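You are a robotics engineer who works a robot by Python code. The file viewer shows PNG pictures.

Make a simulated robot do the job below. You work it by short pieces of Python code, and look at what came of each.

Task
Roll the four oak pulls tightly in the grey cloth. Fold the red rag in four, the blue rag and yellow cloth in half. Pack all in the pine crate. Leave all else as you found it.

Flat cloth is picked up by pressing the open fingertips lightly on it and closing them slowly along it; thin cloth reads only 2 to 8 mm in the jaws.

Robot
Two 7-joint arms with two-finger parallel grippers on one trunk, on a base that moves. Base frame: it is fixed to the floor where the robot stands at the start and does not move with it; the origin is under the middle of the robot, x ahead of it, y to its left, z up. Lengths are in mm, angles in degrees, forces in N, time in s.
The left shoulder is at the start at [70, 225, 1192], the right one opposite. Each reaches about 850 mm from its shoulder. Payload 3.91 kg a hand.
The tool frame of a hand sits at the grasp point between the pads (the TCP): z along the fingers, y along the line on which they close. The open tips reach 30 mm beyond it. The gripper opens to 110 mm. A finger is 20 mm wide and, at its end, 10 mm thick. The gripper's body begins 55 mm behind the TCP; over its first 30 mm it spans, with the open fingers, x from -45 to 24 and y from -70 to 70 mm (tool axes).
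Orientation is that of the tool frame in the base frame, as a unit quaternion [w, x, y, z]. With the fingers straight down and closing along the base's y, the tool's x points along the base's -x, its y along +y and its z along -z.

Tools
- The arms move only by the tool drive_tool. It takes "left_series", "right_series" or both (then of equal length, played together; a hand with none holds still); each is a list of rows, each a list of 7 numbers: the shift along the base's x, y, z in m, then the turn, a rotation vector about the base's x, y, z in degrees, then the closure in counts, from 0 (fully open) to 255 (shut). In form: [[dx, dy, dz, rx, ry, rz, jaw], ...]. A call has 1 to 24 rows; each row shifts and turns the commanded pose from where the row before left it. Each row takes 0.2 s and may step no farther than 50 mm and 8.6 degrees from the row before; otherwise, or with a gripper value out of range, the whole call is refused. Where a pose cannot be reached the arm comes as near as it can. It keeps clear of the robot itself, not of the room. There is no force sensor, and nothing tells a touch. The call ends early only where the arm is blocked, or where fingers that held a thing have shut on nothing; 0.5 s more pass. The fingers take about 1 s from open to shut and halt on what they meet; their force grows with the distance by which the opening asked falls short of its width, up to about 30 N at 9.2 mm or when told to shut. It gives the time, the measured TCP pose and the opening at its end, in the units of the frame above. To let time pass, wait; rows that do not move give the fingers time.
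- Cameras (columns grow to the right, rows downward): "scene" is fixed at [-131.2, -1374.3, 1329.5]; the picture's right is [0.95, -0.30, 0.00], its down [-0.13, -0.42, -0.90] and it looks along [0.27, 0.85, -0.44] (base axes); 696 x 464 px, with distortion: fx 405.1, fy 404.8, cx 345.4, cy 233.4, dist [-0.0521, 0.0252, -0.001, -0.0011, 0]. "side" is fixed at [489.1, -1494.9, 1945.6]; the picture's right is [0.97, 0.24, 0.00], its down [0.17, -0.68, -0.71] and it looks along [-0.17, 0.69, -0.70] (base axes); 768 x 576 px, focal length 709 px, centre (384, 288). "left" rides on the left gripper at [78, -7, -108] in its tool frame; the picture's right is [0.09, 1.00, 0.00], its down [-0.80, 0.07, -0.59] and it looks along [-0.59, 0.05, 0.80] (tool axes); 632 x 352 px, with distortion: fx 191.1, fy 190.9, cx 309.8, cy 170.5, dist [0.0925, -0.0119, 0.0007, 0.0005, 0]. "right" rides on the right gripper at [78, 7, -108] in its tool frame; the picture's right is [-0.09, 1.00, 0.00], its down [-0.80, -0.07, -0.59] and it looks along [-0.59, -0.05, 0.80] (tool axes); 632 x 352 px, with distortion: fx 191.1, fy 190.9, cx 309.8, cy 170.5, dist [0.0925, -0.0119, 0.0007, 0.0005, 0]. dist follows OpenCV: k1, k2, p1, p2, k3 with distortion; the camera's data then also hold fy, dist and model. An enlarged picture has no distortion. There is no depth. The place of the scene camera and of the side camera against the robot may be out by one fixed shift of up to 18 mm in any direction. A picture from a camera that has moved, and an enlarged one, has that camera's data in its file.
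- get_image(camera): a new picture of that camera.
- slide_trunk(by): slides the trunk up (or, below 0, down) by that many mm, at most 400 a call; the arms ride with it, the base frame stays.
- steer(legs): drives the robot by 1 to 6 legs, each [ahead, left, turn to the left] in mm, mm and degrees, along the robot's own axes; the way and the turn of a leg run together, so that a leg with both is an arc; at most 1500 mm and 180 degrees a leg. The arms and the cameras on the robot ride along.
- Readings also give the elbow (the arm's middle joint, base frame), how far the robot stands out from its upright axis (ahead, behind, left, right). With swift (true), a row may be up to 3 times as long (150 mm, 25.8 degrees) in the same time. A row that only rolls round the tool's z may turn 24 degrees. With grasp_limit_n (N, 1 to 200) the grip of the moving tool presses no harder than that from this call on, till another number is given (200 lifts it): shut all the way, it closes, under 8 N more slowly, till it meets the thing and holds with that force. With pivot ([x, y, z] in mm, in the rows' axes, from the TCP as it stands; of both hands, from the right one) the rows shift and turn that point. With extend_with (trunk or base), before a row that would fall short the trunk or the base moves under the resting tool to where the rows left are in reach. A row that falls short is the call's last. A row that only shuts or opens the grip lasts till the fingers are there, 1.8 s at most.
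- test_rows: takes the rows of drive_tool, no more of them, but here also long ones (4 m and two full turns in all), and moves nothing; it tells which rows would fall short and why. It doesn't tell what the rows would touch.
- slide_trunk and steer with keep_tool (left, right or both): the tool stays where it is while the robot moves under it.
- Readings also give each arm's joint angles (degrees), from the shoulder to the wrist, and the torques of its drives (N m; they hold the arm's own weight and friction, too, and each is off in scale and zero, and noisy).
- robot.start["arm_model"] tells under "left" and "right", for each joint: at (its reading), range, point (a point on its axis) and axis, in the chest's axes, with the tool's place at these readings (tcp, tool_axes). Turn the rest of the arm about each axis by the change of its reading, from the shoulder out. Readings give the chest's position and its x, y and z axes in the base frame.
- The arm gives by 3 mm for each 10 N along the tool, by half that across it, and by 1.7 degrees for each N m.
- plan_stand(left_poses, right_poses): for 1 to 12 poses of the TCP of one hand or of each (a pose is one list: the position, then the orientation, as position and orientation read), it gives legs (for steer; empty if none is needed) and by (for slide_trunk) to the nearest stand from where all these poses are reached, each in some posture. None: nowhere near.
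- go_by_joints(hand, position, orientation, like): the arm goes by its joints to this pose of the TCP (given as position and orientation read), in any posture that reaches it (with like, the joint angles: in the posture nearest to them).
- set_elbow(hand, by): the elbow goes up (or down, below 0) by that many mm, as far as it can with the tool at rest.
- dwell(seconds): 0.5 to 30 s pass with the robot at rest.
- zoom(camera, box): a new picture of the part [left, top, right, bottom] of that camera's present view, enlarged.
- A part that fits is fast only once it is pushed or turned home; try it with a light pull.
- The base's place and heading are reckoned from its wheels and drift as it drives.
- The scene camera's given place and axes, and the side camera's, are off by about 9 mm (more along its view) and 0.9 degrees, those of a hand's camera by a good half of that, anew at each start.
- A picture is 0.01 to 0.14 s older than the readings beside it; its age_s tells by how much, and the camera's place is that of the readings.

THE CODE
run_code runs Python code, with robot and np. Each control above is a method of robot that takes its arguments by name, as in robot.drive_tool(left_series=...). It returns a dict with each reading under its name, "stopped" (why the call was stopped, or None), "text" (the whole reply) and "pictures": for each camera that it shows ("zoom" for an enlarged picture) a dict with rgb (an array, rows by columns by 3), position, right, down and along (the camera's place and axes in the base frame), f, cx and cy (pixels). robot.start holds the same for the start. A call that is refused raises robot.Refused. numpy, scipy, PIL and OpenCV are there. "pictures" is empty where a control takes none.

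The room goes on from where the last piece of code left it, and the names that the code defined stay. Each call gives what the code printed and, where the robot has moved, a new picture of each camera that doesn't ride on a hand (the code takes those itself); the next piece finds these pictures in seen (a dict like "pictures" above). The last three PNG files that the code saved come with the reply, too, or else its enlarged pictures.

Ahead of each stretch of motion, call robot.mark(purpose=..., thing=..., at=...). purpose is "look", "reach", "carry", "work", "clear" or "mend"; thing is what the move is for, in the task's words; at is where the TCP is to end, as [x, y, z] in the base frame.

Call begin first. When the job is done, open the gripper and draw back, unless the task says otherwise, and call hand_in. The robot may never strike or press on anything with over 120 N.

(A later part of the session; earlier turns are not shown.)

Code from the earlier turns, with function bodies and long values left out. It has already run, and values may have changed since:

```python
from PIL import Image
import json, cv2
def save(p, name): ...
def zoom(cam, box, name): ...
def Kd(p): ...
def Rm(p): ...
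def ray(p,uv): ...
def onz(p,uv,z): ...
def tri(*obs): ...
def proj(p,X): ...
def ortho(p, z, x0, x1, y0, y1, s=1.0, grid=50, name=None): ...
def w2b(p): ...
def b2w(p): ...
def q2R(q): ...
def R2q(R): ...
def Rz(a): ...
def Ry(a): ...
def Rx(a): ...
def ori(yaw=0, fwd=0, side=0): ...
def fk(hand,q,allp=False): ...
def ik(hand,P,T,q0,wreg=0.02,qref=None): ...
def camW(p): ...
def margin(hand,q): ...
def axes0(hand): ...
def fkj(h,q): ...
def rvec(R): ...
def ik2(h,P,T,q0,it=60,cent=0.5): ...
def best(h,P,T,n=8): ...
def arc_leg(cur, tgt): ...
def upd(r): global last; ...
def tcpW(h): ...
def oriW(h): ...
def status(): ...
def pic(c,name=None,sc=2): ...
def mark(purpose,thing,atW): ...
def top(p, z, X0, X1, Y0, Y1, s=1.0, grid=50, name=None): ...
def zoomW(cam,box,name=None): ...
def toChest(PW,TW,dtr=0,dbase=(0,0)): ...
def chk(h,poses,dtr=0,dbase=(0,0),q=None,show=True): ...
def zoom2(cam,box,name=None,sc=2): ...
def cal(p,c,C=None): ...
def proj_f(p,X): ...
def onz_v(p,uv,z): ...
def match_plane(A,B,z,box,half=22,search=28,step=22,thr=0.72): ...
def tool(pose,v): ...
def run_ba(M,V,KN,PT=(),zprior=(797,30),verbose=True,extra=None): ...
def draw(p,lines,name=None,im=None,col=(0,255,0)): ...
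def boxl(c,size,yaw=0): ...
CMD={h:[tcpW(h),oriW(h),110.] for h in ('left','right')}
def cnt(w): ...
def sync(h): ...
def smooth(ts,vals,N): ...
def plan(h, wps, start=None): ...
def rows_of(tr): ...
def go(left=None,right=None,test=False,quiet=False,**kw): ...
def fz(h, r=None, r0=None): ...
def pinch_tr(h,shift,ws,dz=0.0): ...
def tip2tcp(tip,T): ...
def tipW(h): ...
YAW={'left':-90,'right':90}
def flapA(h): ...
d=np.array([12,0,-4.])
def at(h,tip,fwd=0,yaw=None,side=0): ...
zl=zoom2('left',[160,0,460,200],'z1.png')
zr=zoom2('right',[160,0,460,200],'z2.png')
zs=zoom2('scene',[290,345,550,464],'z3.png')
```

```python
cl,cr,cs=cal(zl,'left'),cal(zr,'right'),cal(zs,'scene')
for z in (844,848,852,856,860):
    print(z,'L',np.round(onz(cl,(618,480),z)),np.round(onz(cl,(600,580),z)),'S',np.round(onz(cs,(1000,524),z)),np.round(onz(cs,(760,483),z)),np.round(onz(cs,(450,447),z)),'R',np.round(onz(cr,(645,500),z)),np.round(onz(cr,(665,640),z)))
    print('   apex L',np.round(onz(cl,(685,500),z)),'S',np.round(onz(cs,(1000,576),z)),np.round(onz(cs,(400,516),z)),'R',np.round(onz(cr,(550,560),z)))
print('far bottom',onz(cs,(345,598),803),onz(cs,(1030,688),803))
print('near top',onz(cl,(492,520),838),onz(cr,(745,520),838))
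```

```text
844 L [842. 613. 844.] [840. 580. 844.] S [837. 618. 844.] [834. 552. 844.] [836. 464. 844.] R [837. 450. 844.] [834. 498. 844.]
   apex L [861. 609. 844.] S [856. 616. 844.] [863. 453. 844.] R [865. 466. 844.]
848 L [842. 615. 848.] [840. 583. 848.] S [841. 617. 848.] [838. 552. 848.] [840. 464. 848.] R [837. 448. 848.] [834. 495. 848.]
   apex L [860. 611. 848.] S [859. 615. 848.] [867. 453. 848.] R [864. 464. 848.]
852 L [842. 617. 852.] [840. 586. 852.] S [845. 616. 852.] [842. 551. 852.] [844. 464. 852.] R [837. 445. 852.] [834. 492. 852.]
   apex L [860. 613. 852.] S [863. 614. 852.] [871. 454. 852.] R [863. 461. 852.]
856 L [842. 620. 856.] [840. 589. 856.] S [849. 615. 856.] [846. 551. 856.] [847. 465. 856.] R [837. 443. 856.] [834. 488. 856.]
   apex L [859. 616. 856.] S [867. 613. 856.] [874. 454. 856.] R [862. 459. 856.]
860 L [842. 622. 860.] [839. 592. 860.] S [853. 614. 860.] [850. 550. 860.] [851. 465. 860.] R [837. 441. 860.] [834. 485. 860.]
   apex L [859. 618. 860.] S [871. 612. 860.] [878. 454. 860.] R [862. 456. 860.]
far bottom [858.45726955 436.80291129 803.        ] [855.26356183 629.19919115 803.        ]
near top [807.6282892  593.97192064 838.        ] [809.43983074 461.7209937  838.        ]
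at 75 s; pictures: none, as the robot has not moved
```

```python
mark('work','grey cloth',[896,443,848])
def sweep(h,Y,x0):
    return [(2,*at(h,[x0,Y,856]),44),(2,*at(h,[x0,Y,844.2]),44),(4,*at(h,[890,Y,843.5]),44),(2,*at(h,[897,Y,836]),44),(3,*at(h,[894,Y,818]),44)]
go(left=sweep('left',624,859),right=sweep('right',443,854))
zl=zoom2('left',[160,0,460,200],'z1.png');zr=zoom2('right',[160,0,460,200],'z2.png');zs=zoom2('scene',[290,345,550,464],'z3.png')
```

```text
left t 78.3 [892.2 625.5 848.5] off [-1.8  1.5  0.5] rot [0.1 0.1 0.2] w 43.6 q [82, 20, -122, 81, -54, -2, 63] tq [17.25, -0.12, 8.07, 0.16, -0.02, -0.02, 0.09]
right t 78.3 [893.8 443.4 848.2] off [-0.2  0.4  0.2] rot [-0.1  0.2 -0.2] w 44.0 q [80, 14, -119, 76, -57, -2, 63] tq [23.65, -0.26, 6.3, 0.73, 0.03, 0.02, -0.04]
at 78 s; pictures: scene, side, z1.png, z2.png, z3.png
```

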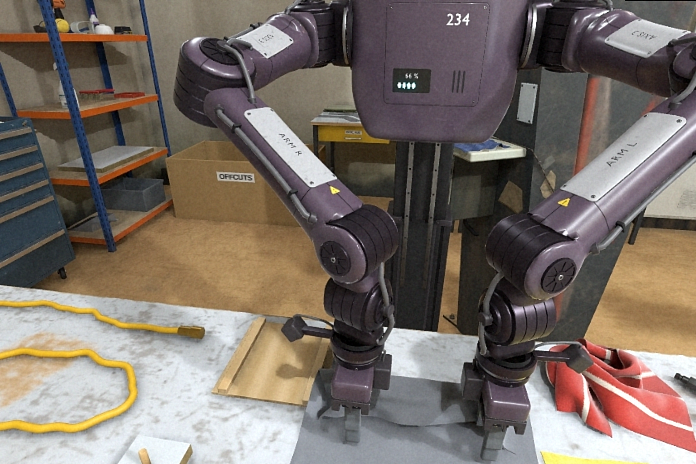

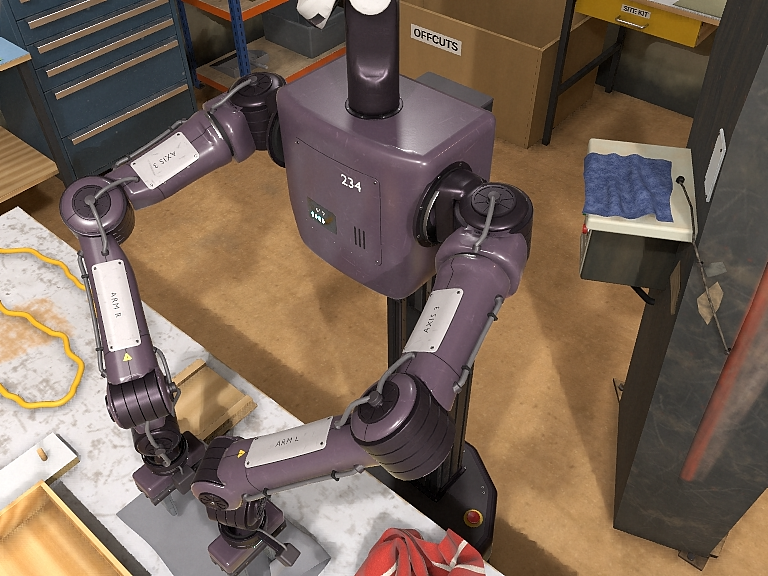

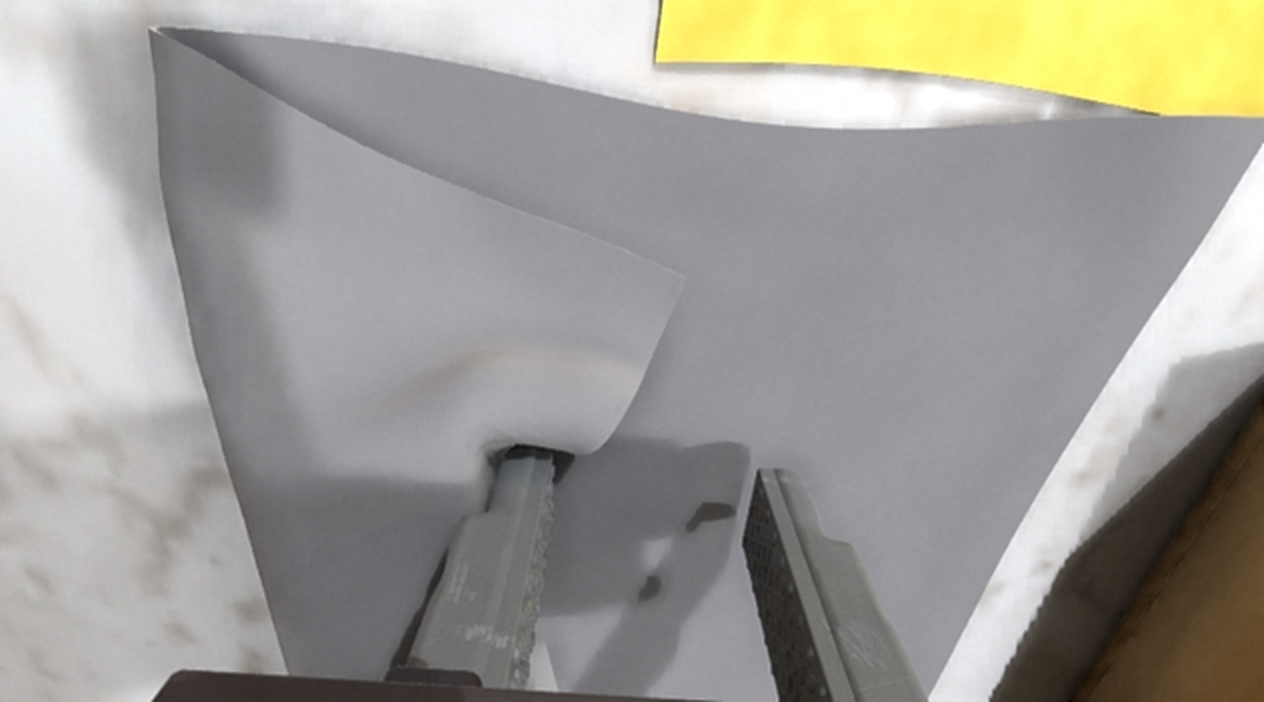

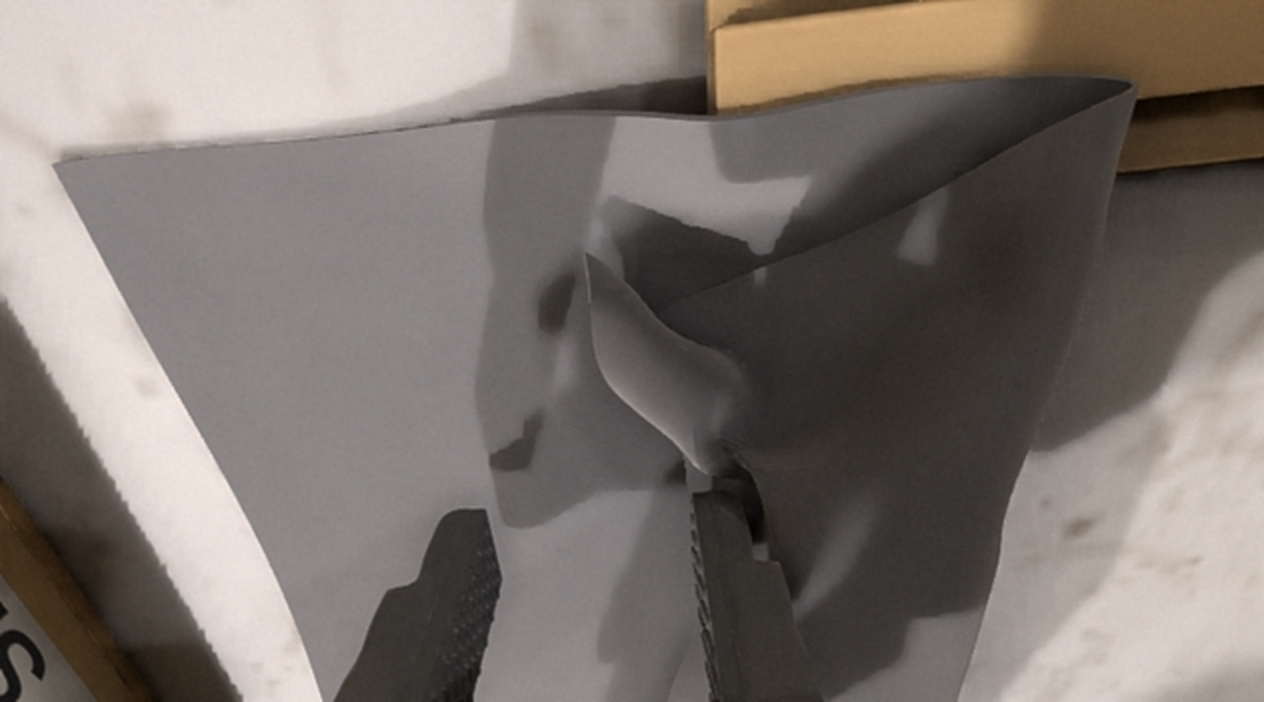

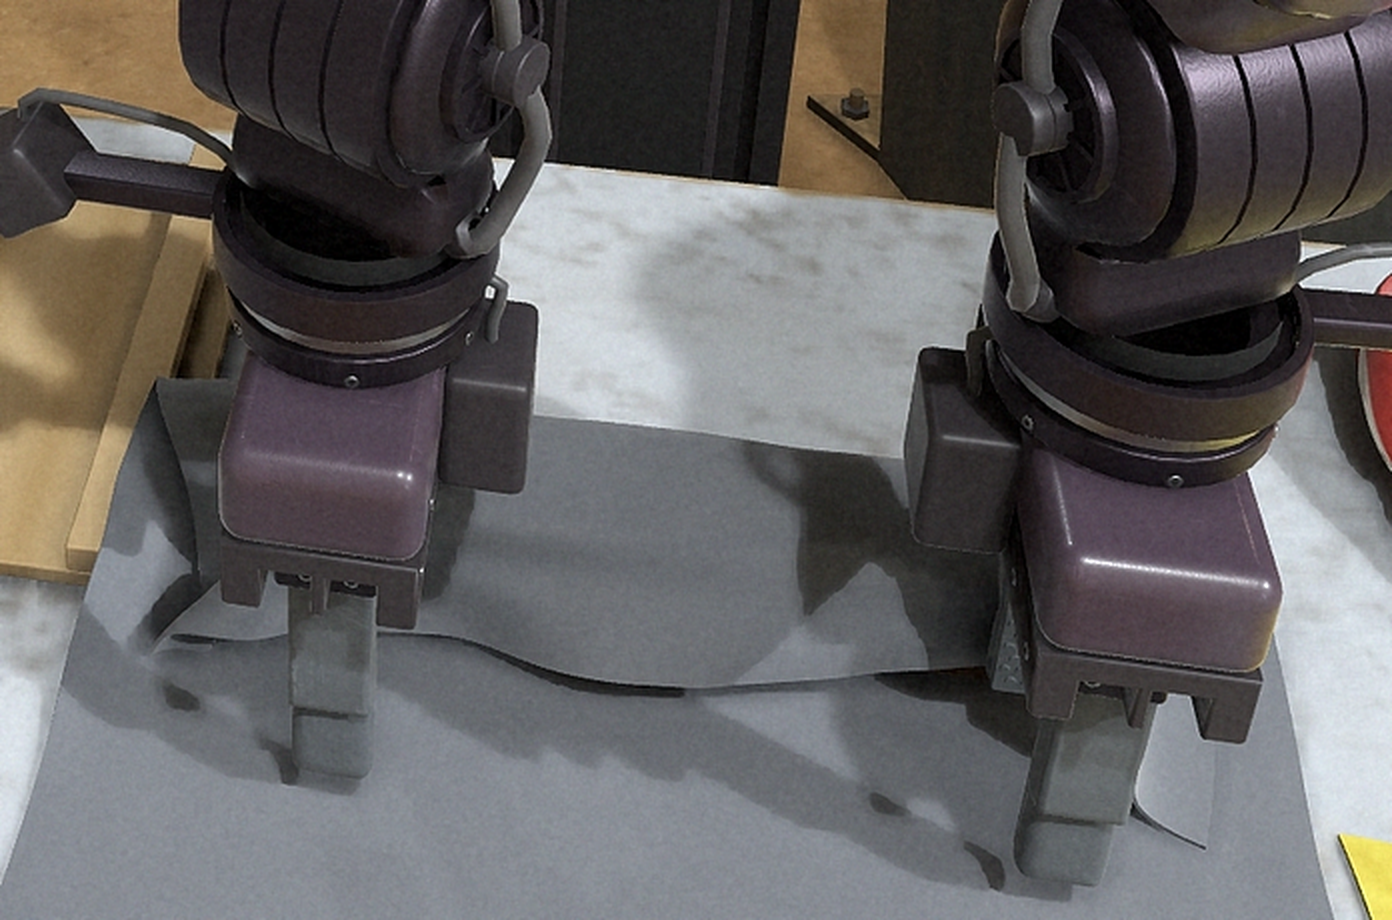

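```python
pl_,pr_=pic('left'),pic('right')
a=top(cal(pl_,'left'),801,780,1040,530,760,3,grid=20)
b=top(cal(pr_,'right'),801,780,1040,320,550,3,grid=20)
Image.fromarray(np.hstack([a,b])).save('o1.png')
```

```text
at 78 s; pictures: o1.png
```

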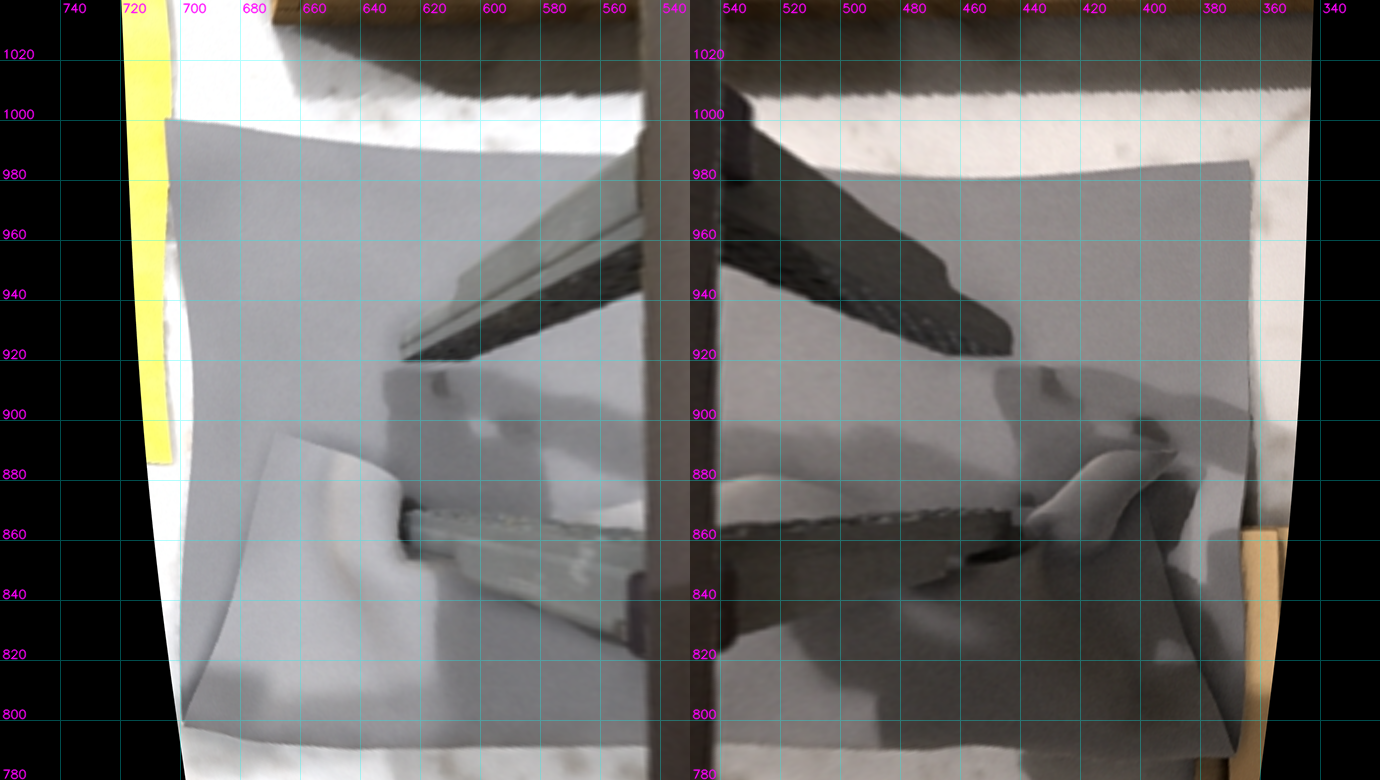

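```python
mark('reach','grey cloth',[965,443,830])
wl=[(3,[945,622,848],None,30),(3,[975,622,837],None,25),(2,[975,622,829.5],None,25)]
wr=[(3,[940,443,848],None,30),(3,[965,443,837],None,25),(2,[965,443,829.5],None,25)]
go(left=wl,right=wr,test=True)
go(left=wl,right=wr)
zl=zoom2('left',[60,0,460,220],'z1.png');zr=zoom2('right',[160,0,560,220],'z2.png');zs=zoom2('scene',[290,345,550,464],'z3.png')
```

```text
left rows 8 max step 20.0 mm 0.0 deg
right rows 8 max step 18.1 mm 0.0 deg
  own ik left min margin 21 max err 0.0 [  71.    9. -106.   46.  -63.   -1.   40.]
  own ik right min margin 20 max err 0.0 [  70.    5. -105.   45.  -64.   -2.   41.]
every row is in reach
left t 80.9 [973.9 623.6 831.6] off [-1.1  1.6  2.1] rot [ 0.  -0.1  0.1] w 24.4 q [78, 9, -123, 53, -54, 10, 52] tq [17.78, -0.04, 5.52, -1.78, 0.01, -0.16, 0.05]
right t 80.9 [964.8 444.1 831.7] off [-0.2  1.1  2.2] rot [-0.2 -0.2 -0.2] w 22.4 q [76, 3, -121, 50, -57, 8, 52] tq [23.77, -0.04, 4.49, -0.93, 0.29, 0.06, 0.02]
at 81 s; pictures: scene, side, z1.png, z2.png, z3.png
```

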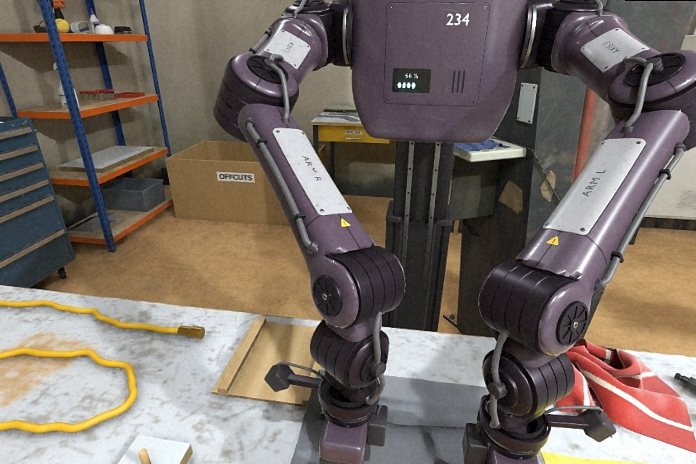

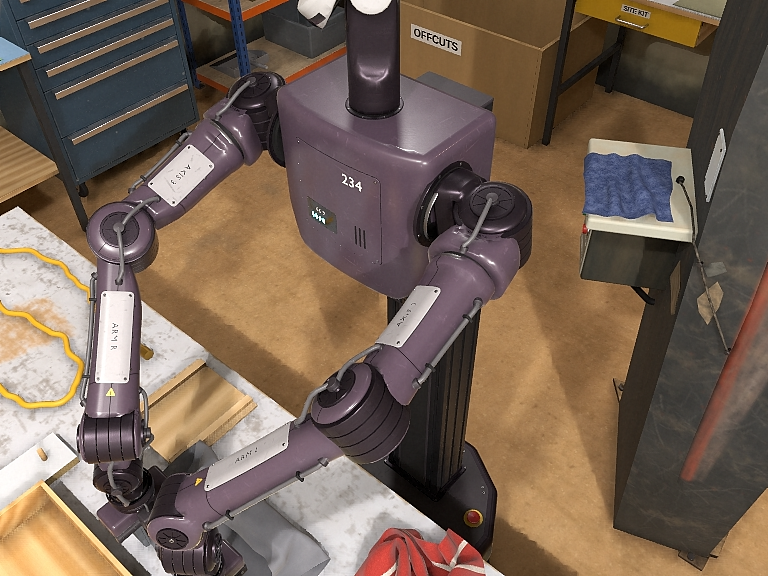

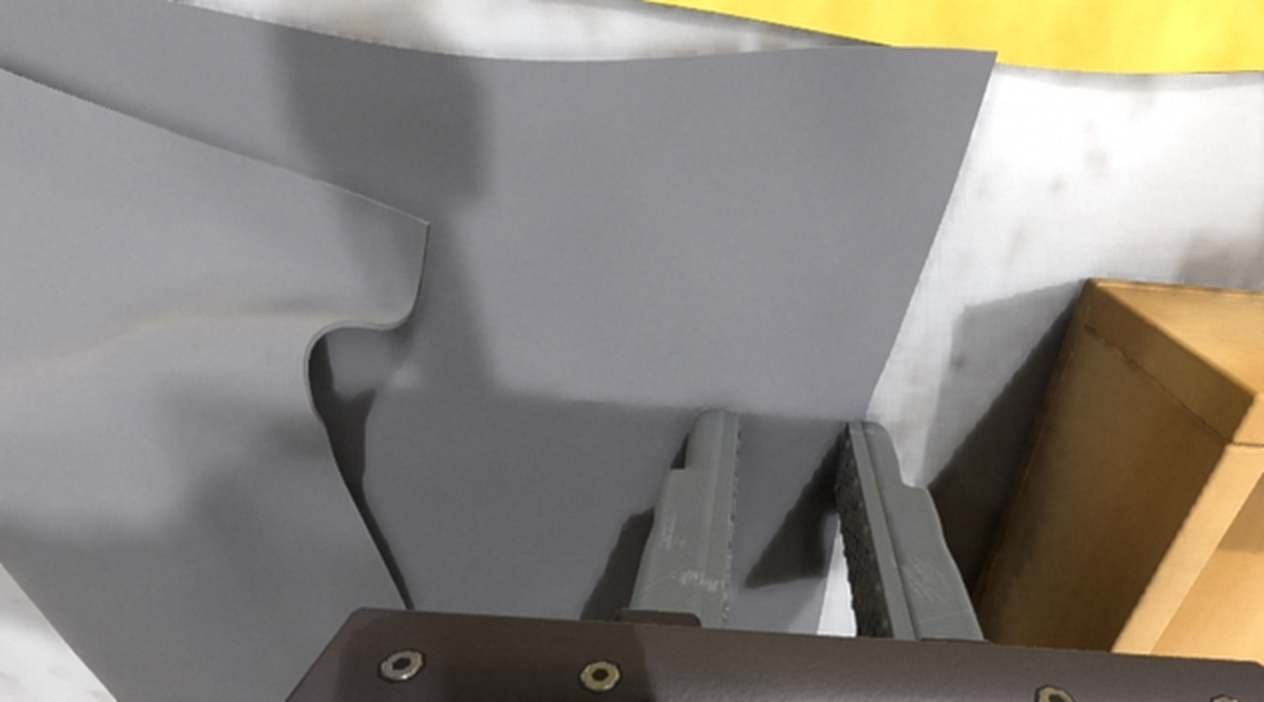

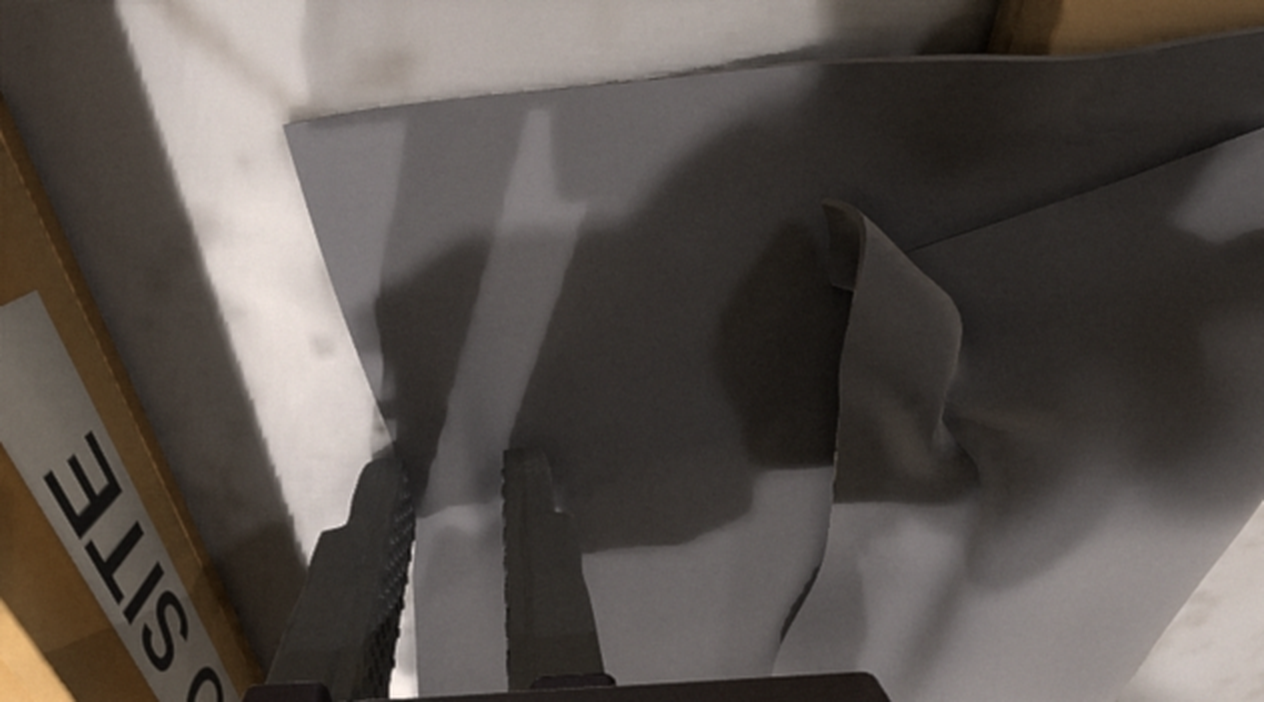

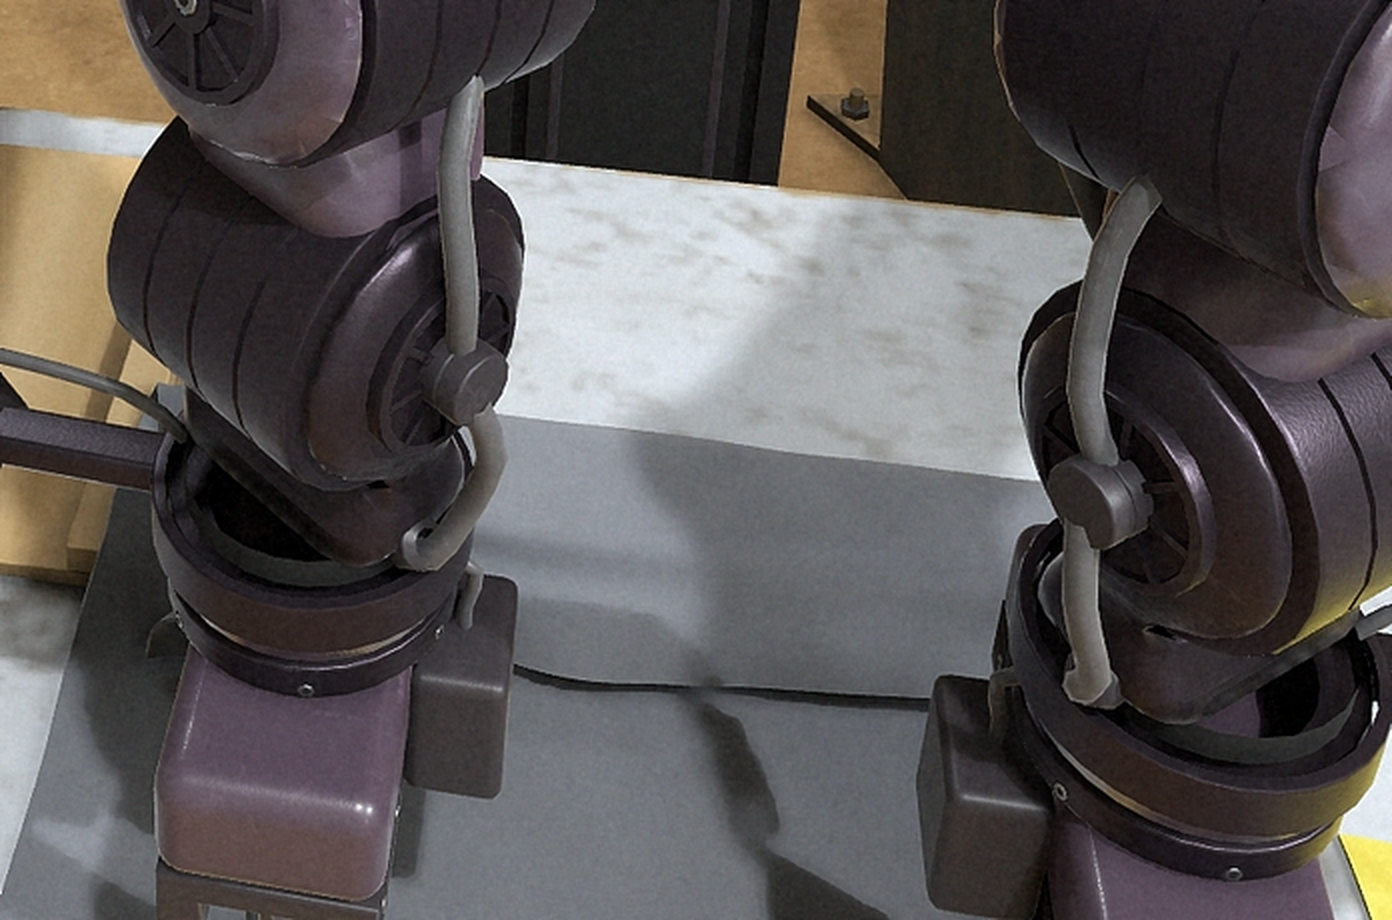

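```python
mark('work','grey cloth',[955,443,830])
ws=[19,13,6,0,0,0]
go(left=pinch_tr('left',[-10.5,0,0],ws,0.3),right=pinch_tr('right',[-9.5,0,0],ws,0.3))
zl=zoom2('left',[210,60,410,200],'z1.png');zr=zoom2('right',[210,60,410,200],'z2.png')
def flapB(h,Y,x0,end):
    return [(2,*at(h,[x0-6,Y,822],0),0),(2,*at(h,[x0-32,Y,850],6),0),(2,*at(h,[885,Y,866],15),0),(2,*at(h,[850,Y,870],25),0),(2,*at(h,[822,Y,863],33),0),(3,*at(h,[end[0],Y,end[1]],40),0)]
wl=flapB('left',622,964,(800,846));wr=flapB('right',443,955,(805,849))
go(left=wl,right=wr,test=True)
```

```text
left t 82.4 [962.8 622.7 831.7] off [-1.7  0.7  1.9] rot [-0.2 -0.2 -0. ] w 2.0 q [78, 10, -123, 57, -54, 8, 53] tq [18.13, 0.13, 6.17, -1.27, -0.1, -0.03, 0.02]
right t 82.4 [955.6 443.9 831.8] off [0.1 0.9 2. ] rot [-0.1 -0.2 -0. ] w 2.0 q [77, 5, -120, 54, -57, 6, 54] tq [22.79, -0.41, 4.29, -1.41, 0.03, 0.18, -0.07]
left rows 13 max step 27.4 mm 5.1 deg
right rows 13 max step 22.8 mm 5.1 deg
  own ik left min margin 16 max err 0.0 [  72.   33. -131.  117.  -19.  -73.   52.]
  own ik right min margin 21 max err 0.0 [  68.   28. -124.  114.  -33.  -73.   61.]
every row is in reach
at 82 s; pictures: scene, side, z1.png, z2.png
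```

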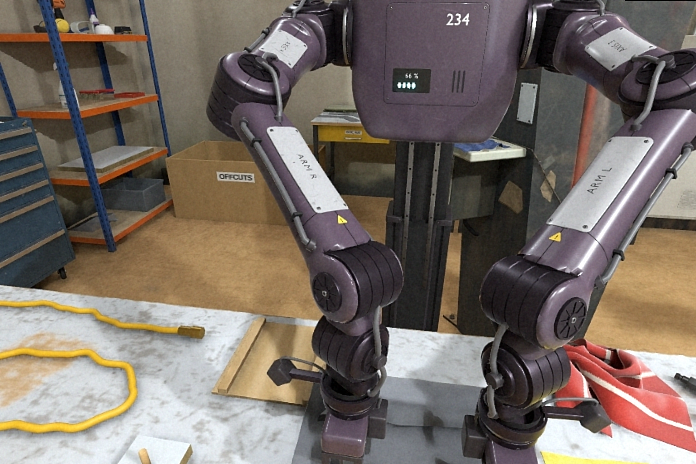

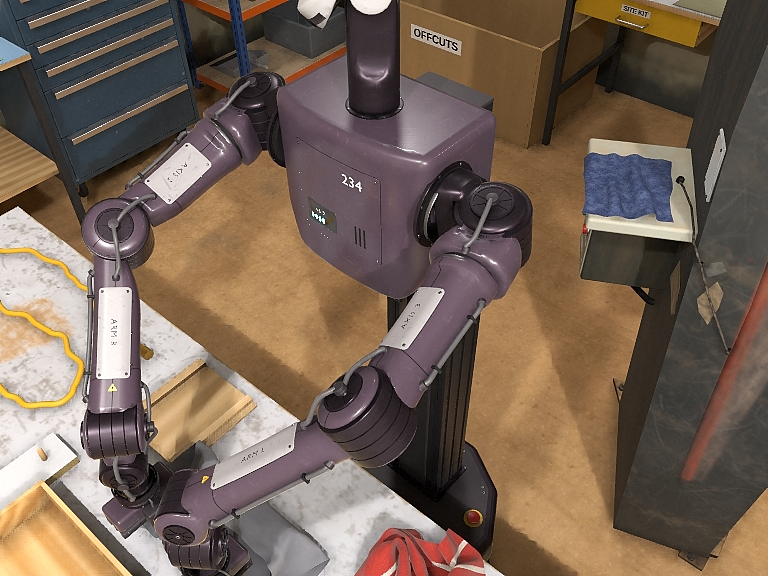

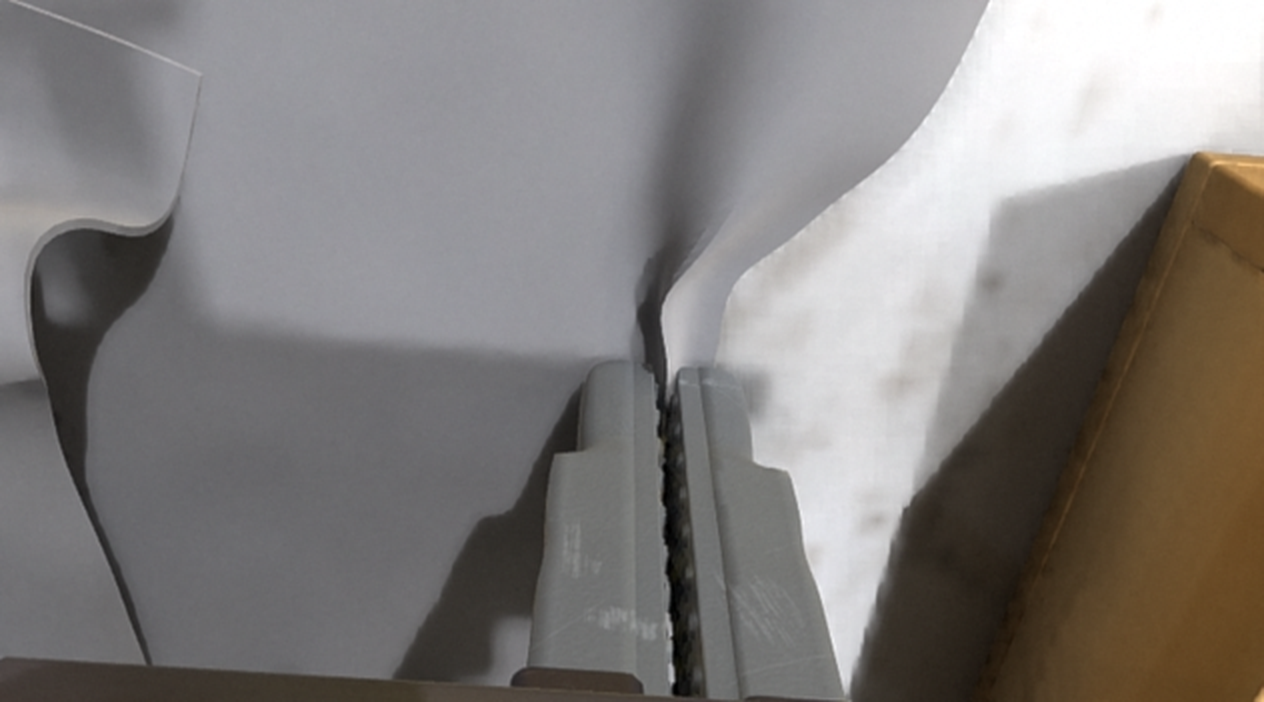

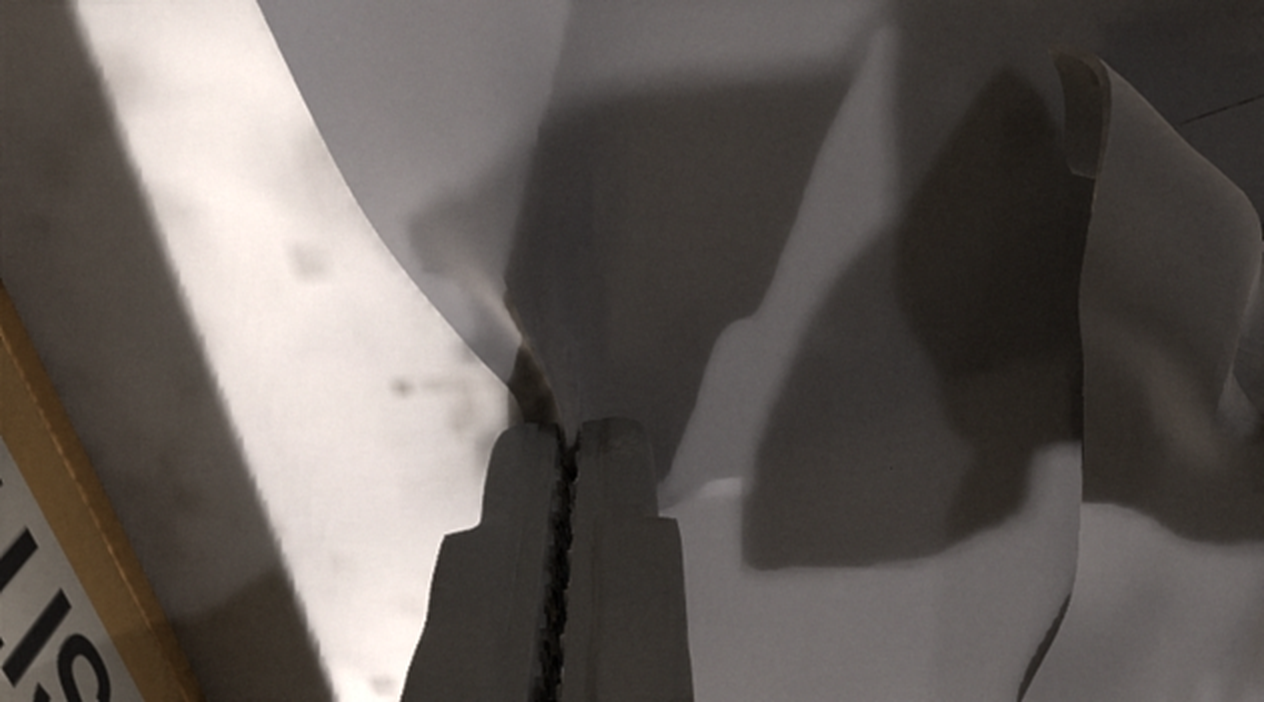

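```python
mark('work','grey cloth',wr[-1][1])
go(left=wl,right=wr)
zl=zoom2('left',[160,0,460,200],'z1.png');zr=zoom2('right',[160,0,460,200],'z2.png');zs=zoom2('scene',[290,345,550,464],'z3.png')
```

```text
left t 85.5 [779.4 623.7 869.7] off [-1.3  1.7  0.7] rot [-0.   0.3  0.1] w 2.0 q [78, 24, -136, 117, -37, -71, 78] tq [12.54, 0.74, 6.99, 4.2, 0.1, -0.65, -0.02]
right t 85.5 [785.2 443.2 872.6] off [-0.5  0.2  0.6] rot [-0.   0.  -0.2] w 2.0 q [76, 16, -130, 112, -54, -68, 92] tq [17.62, 0.23, 5.27, 4.86, -0.15, -0.66, -0.1]
at 85 s; pictures: scene, side, z1.png, z2.png, z3.png
```

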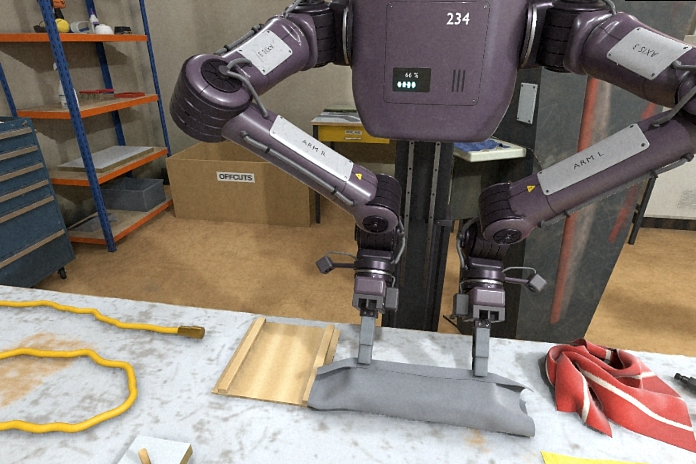

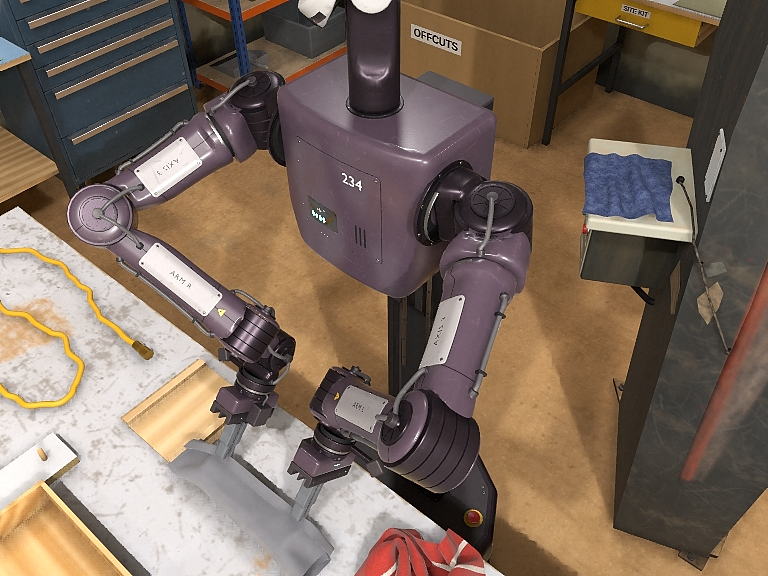

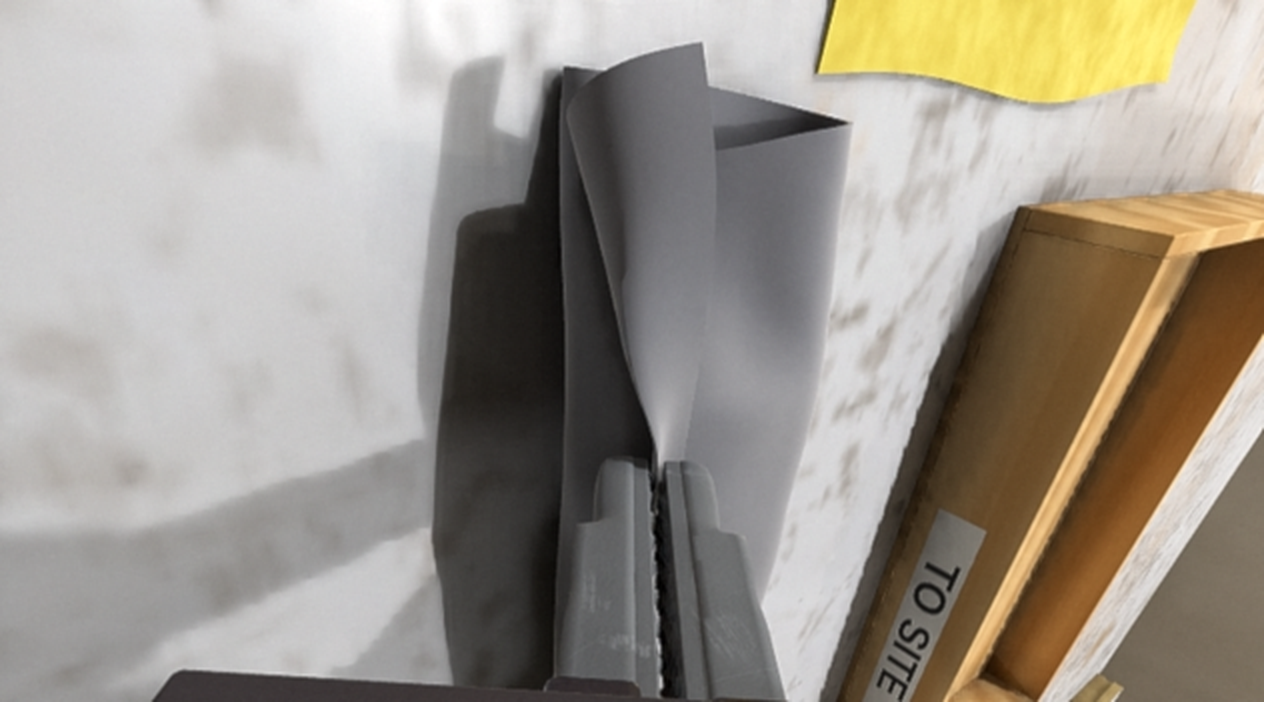

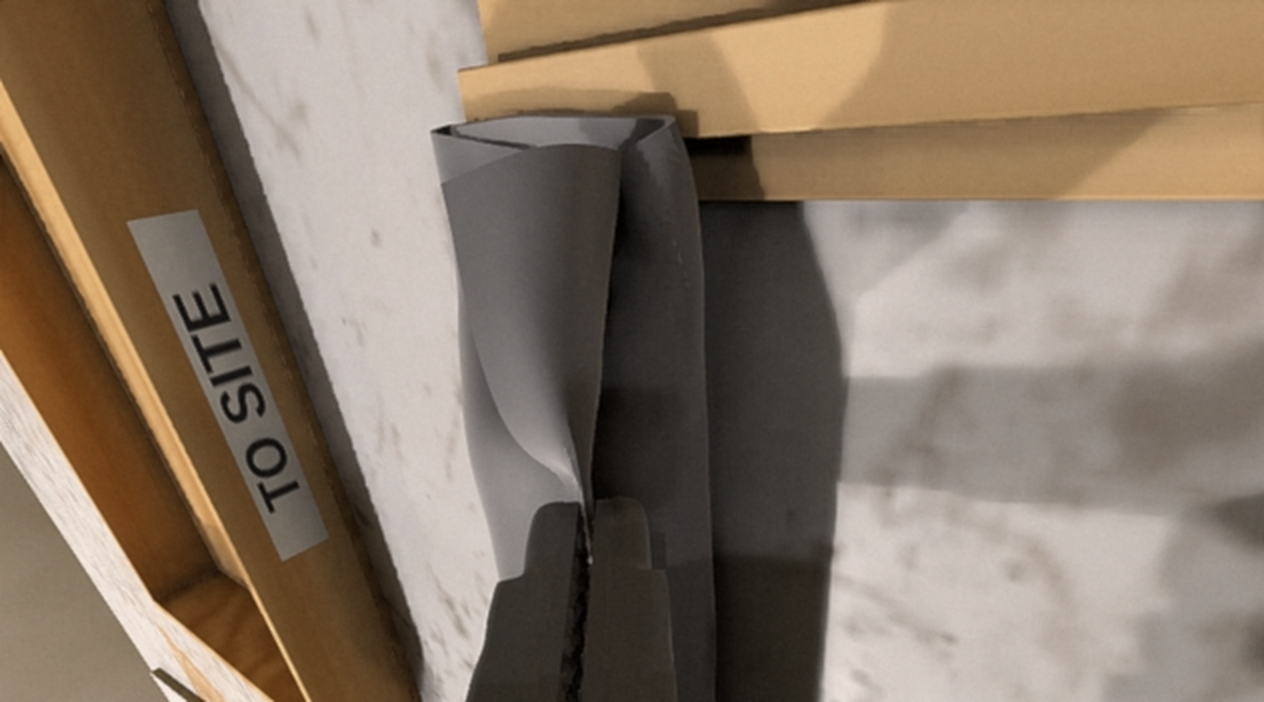

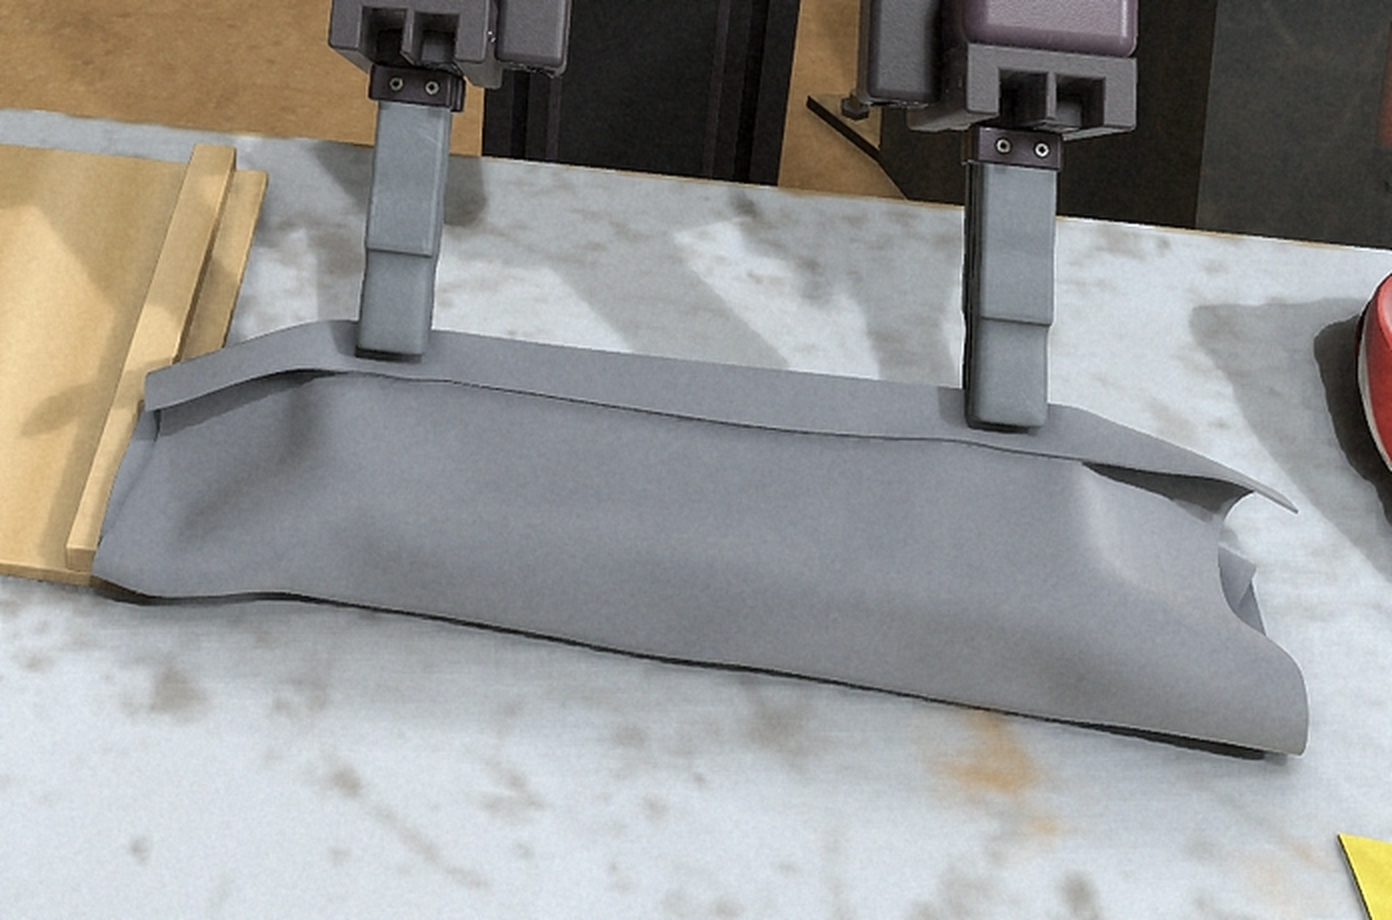

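```python
def section(rays,name,box=(760,920,790,900),s=6,extra=()):
    X0,X1,Z0,Z1=box;im=np.full(((Z1-Z0)*s,(X1-X0)*s,3),255,np.uint8)
    f=lambda X,z:(int((X-X0)*s),int((Z1-z)*s))
    for g in range(X0,X1,10):
        cv2.line(im,f(g,Z0),f(g,Z1),(225,225,225),1);cv2.putText(im,str(g),(f(g,Z1)[0]+1,12),0,0.4,(0,0,0),1)
    for g in range(Z0,Z1,10):
        cv2.line(im,f(X0,g),f(X1,g),(225,225,225),1);cv2.putText(im,str(g),(1,f(X0,g)[1]-2),0,0.4,(0,0,0),1)
    for p,uv,col in rays:
        a,b=onz(p,uv,Z0),onz(p,uv,Z1);cv2.line(im,f(a[0],Z0),f(b[0],Z1),col,1,cv2.LINE_AA)
        print(uv,'Y at z820',round(onz(p,uv,820)[1]))
    for a,b in extra: cv2.rectangle(im,f(*a),f(*b),(150,80,0),1)
    Image.fromarray(im).save(name)
cl,cr,cs=cal(zl,'left'),cal(zr,'right'),cal(zs,'scene')
zd=zoom2('side',[140,410,380,576],'z3.png');cd=cal(zd,'side')
section([(cl,(558,540),(255,0,0)),(cl,(785,520),(255,0,0)),(cr,(713,580),(0,0,255)),(cr,(497,580),(0,0,255)),(cs,(700,660),(0,150,0)),(cs,(700,361),(0,150,0)),(cs,(700,420),(0,200,200))],'o1.png',extra=[((816,801.5),(856,841.5))])
```

```text
(558, 540) Y at z820 599
(785, 520) Y at z820 573
(713, 580) Y at z820 467
(497, 580) Y at z820 504
(700, 660) Y at z820 537
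(700, 361) Y at z820 537
(700, 420) Y at z820 537
at 85 s; pictures: z3.png, o1.png
```

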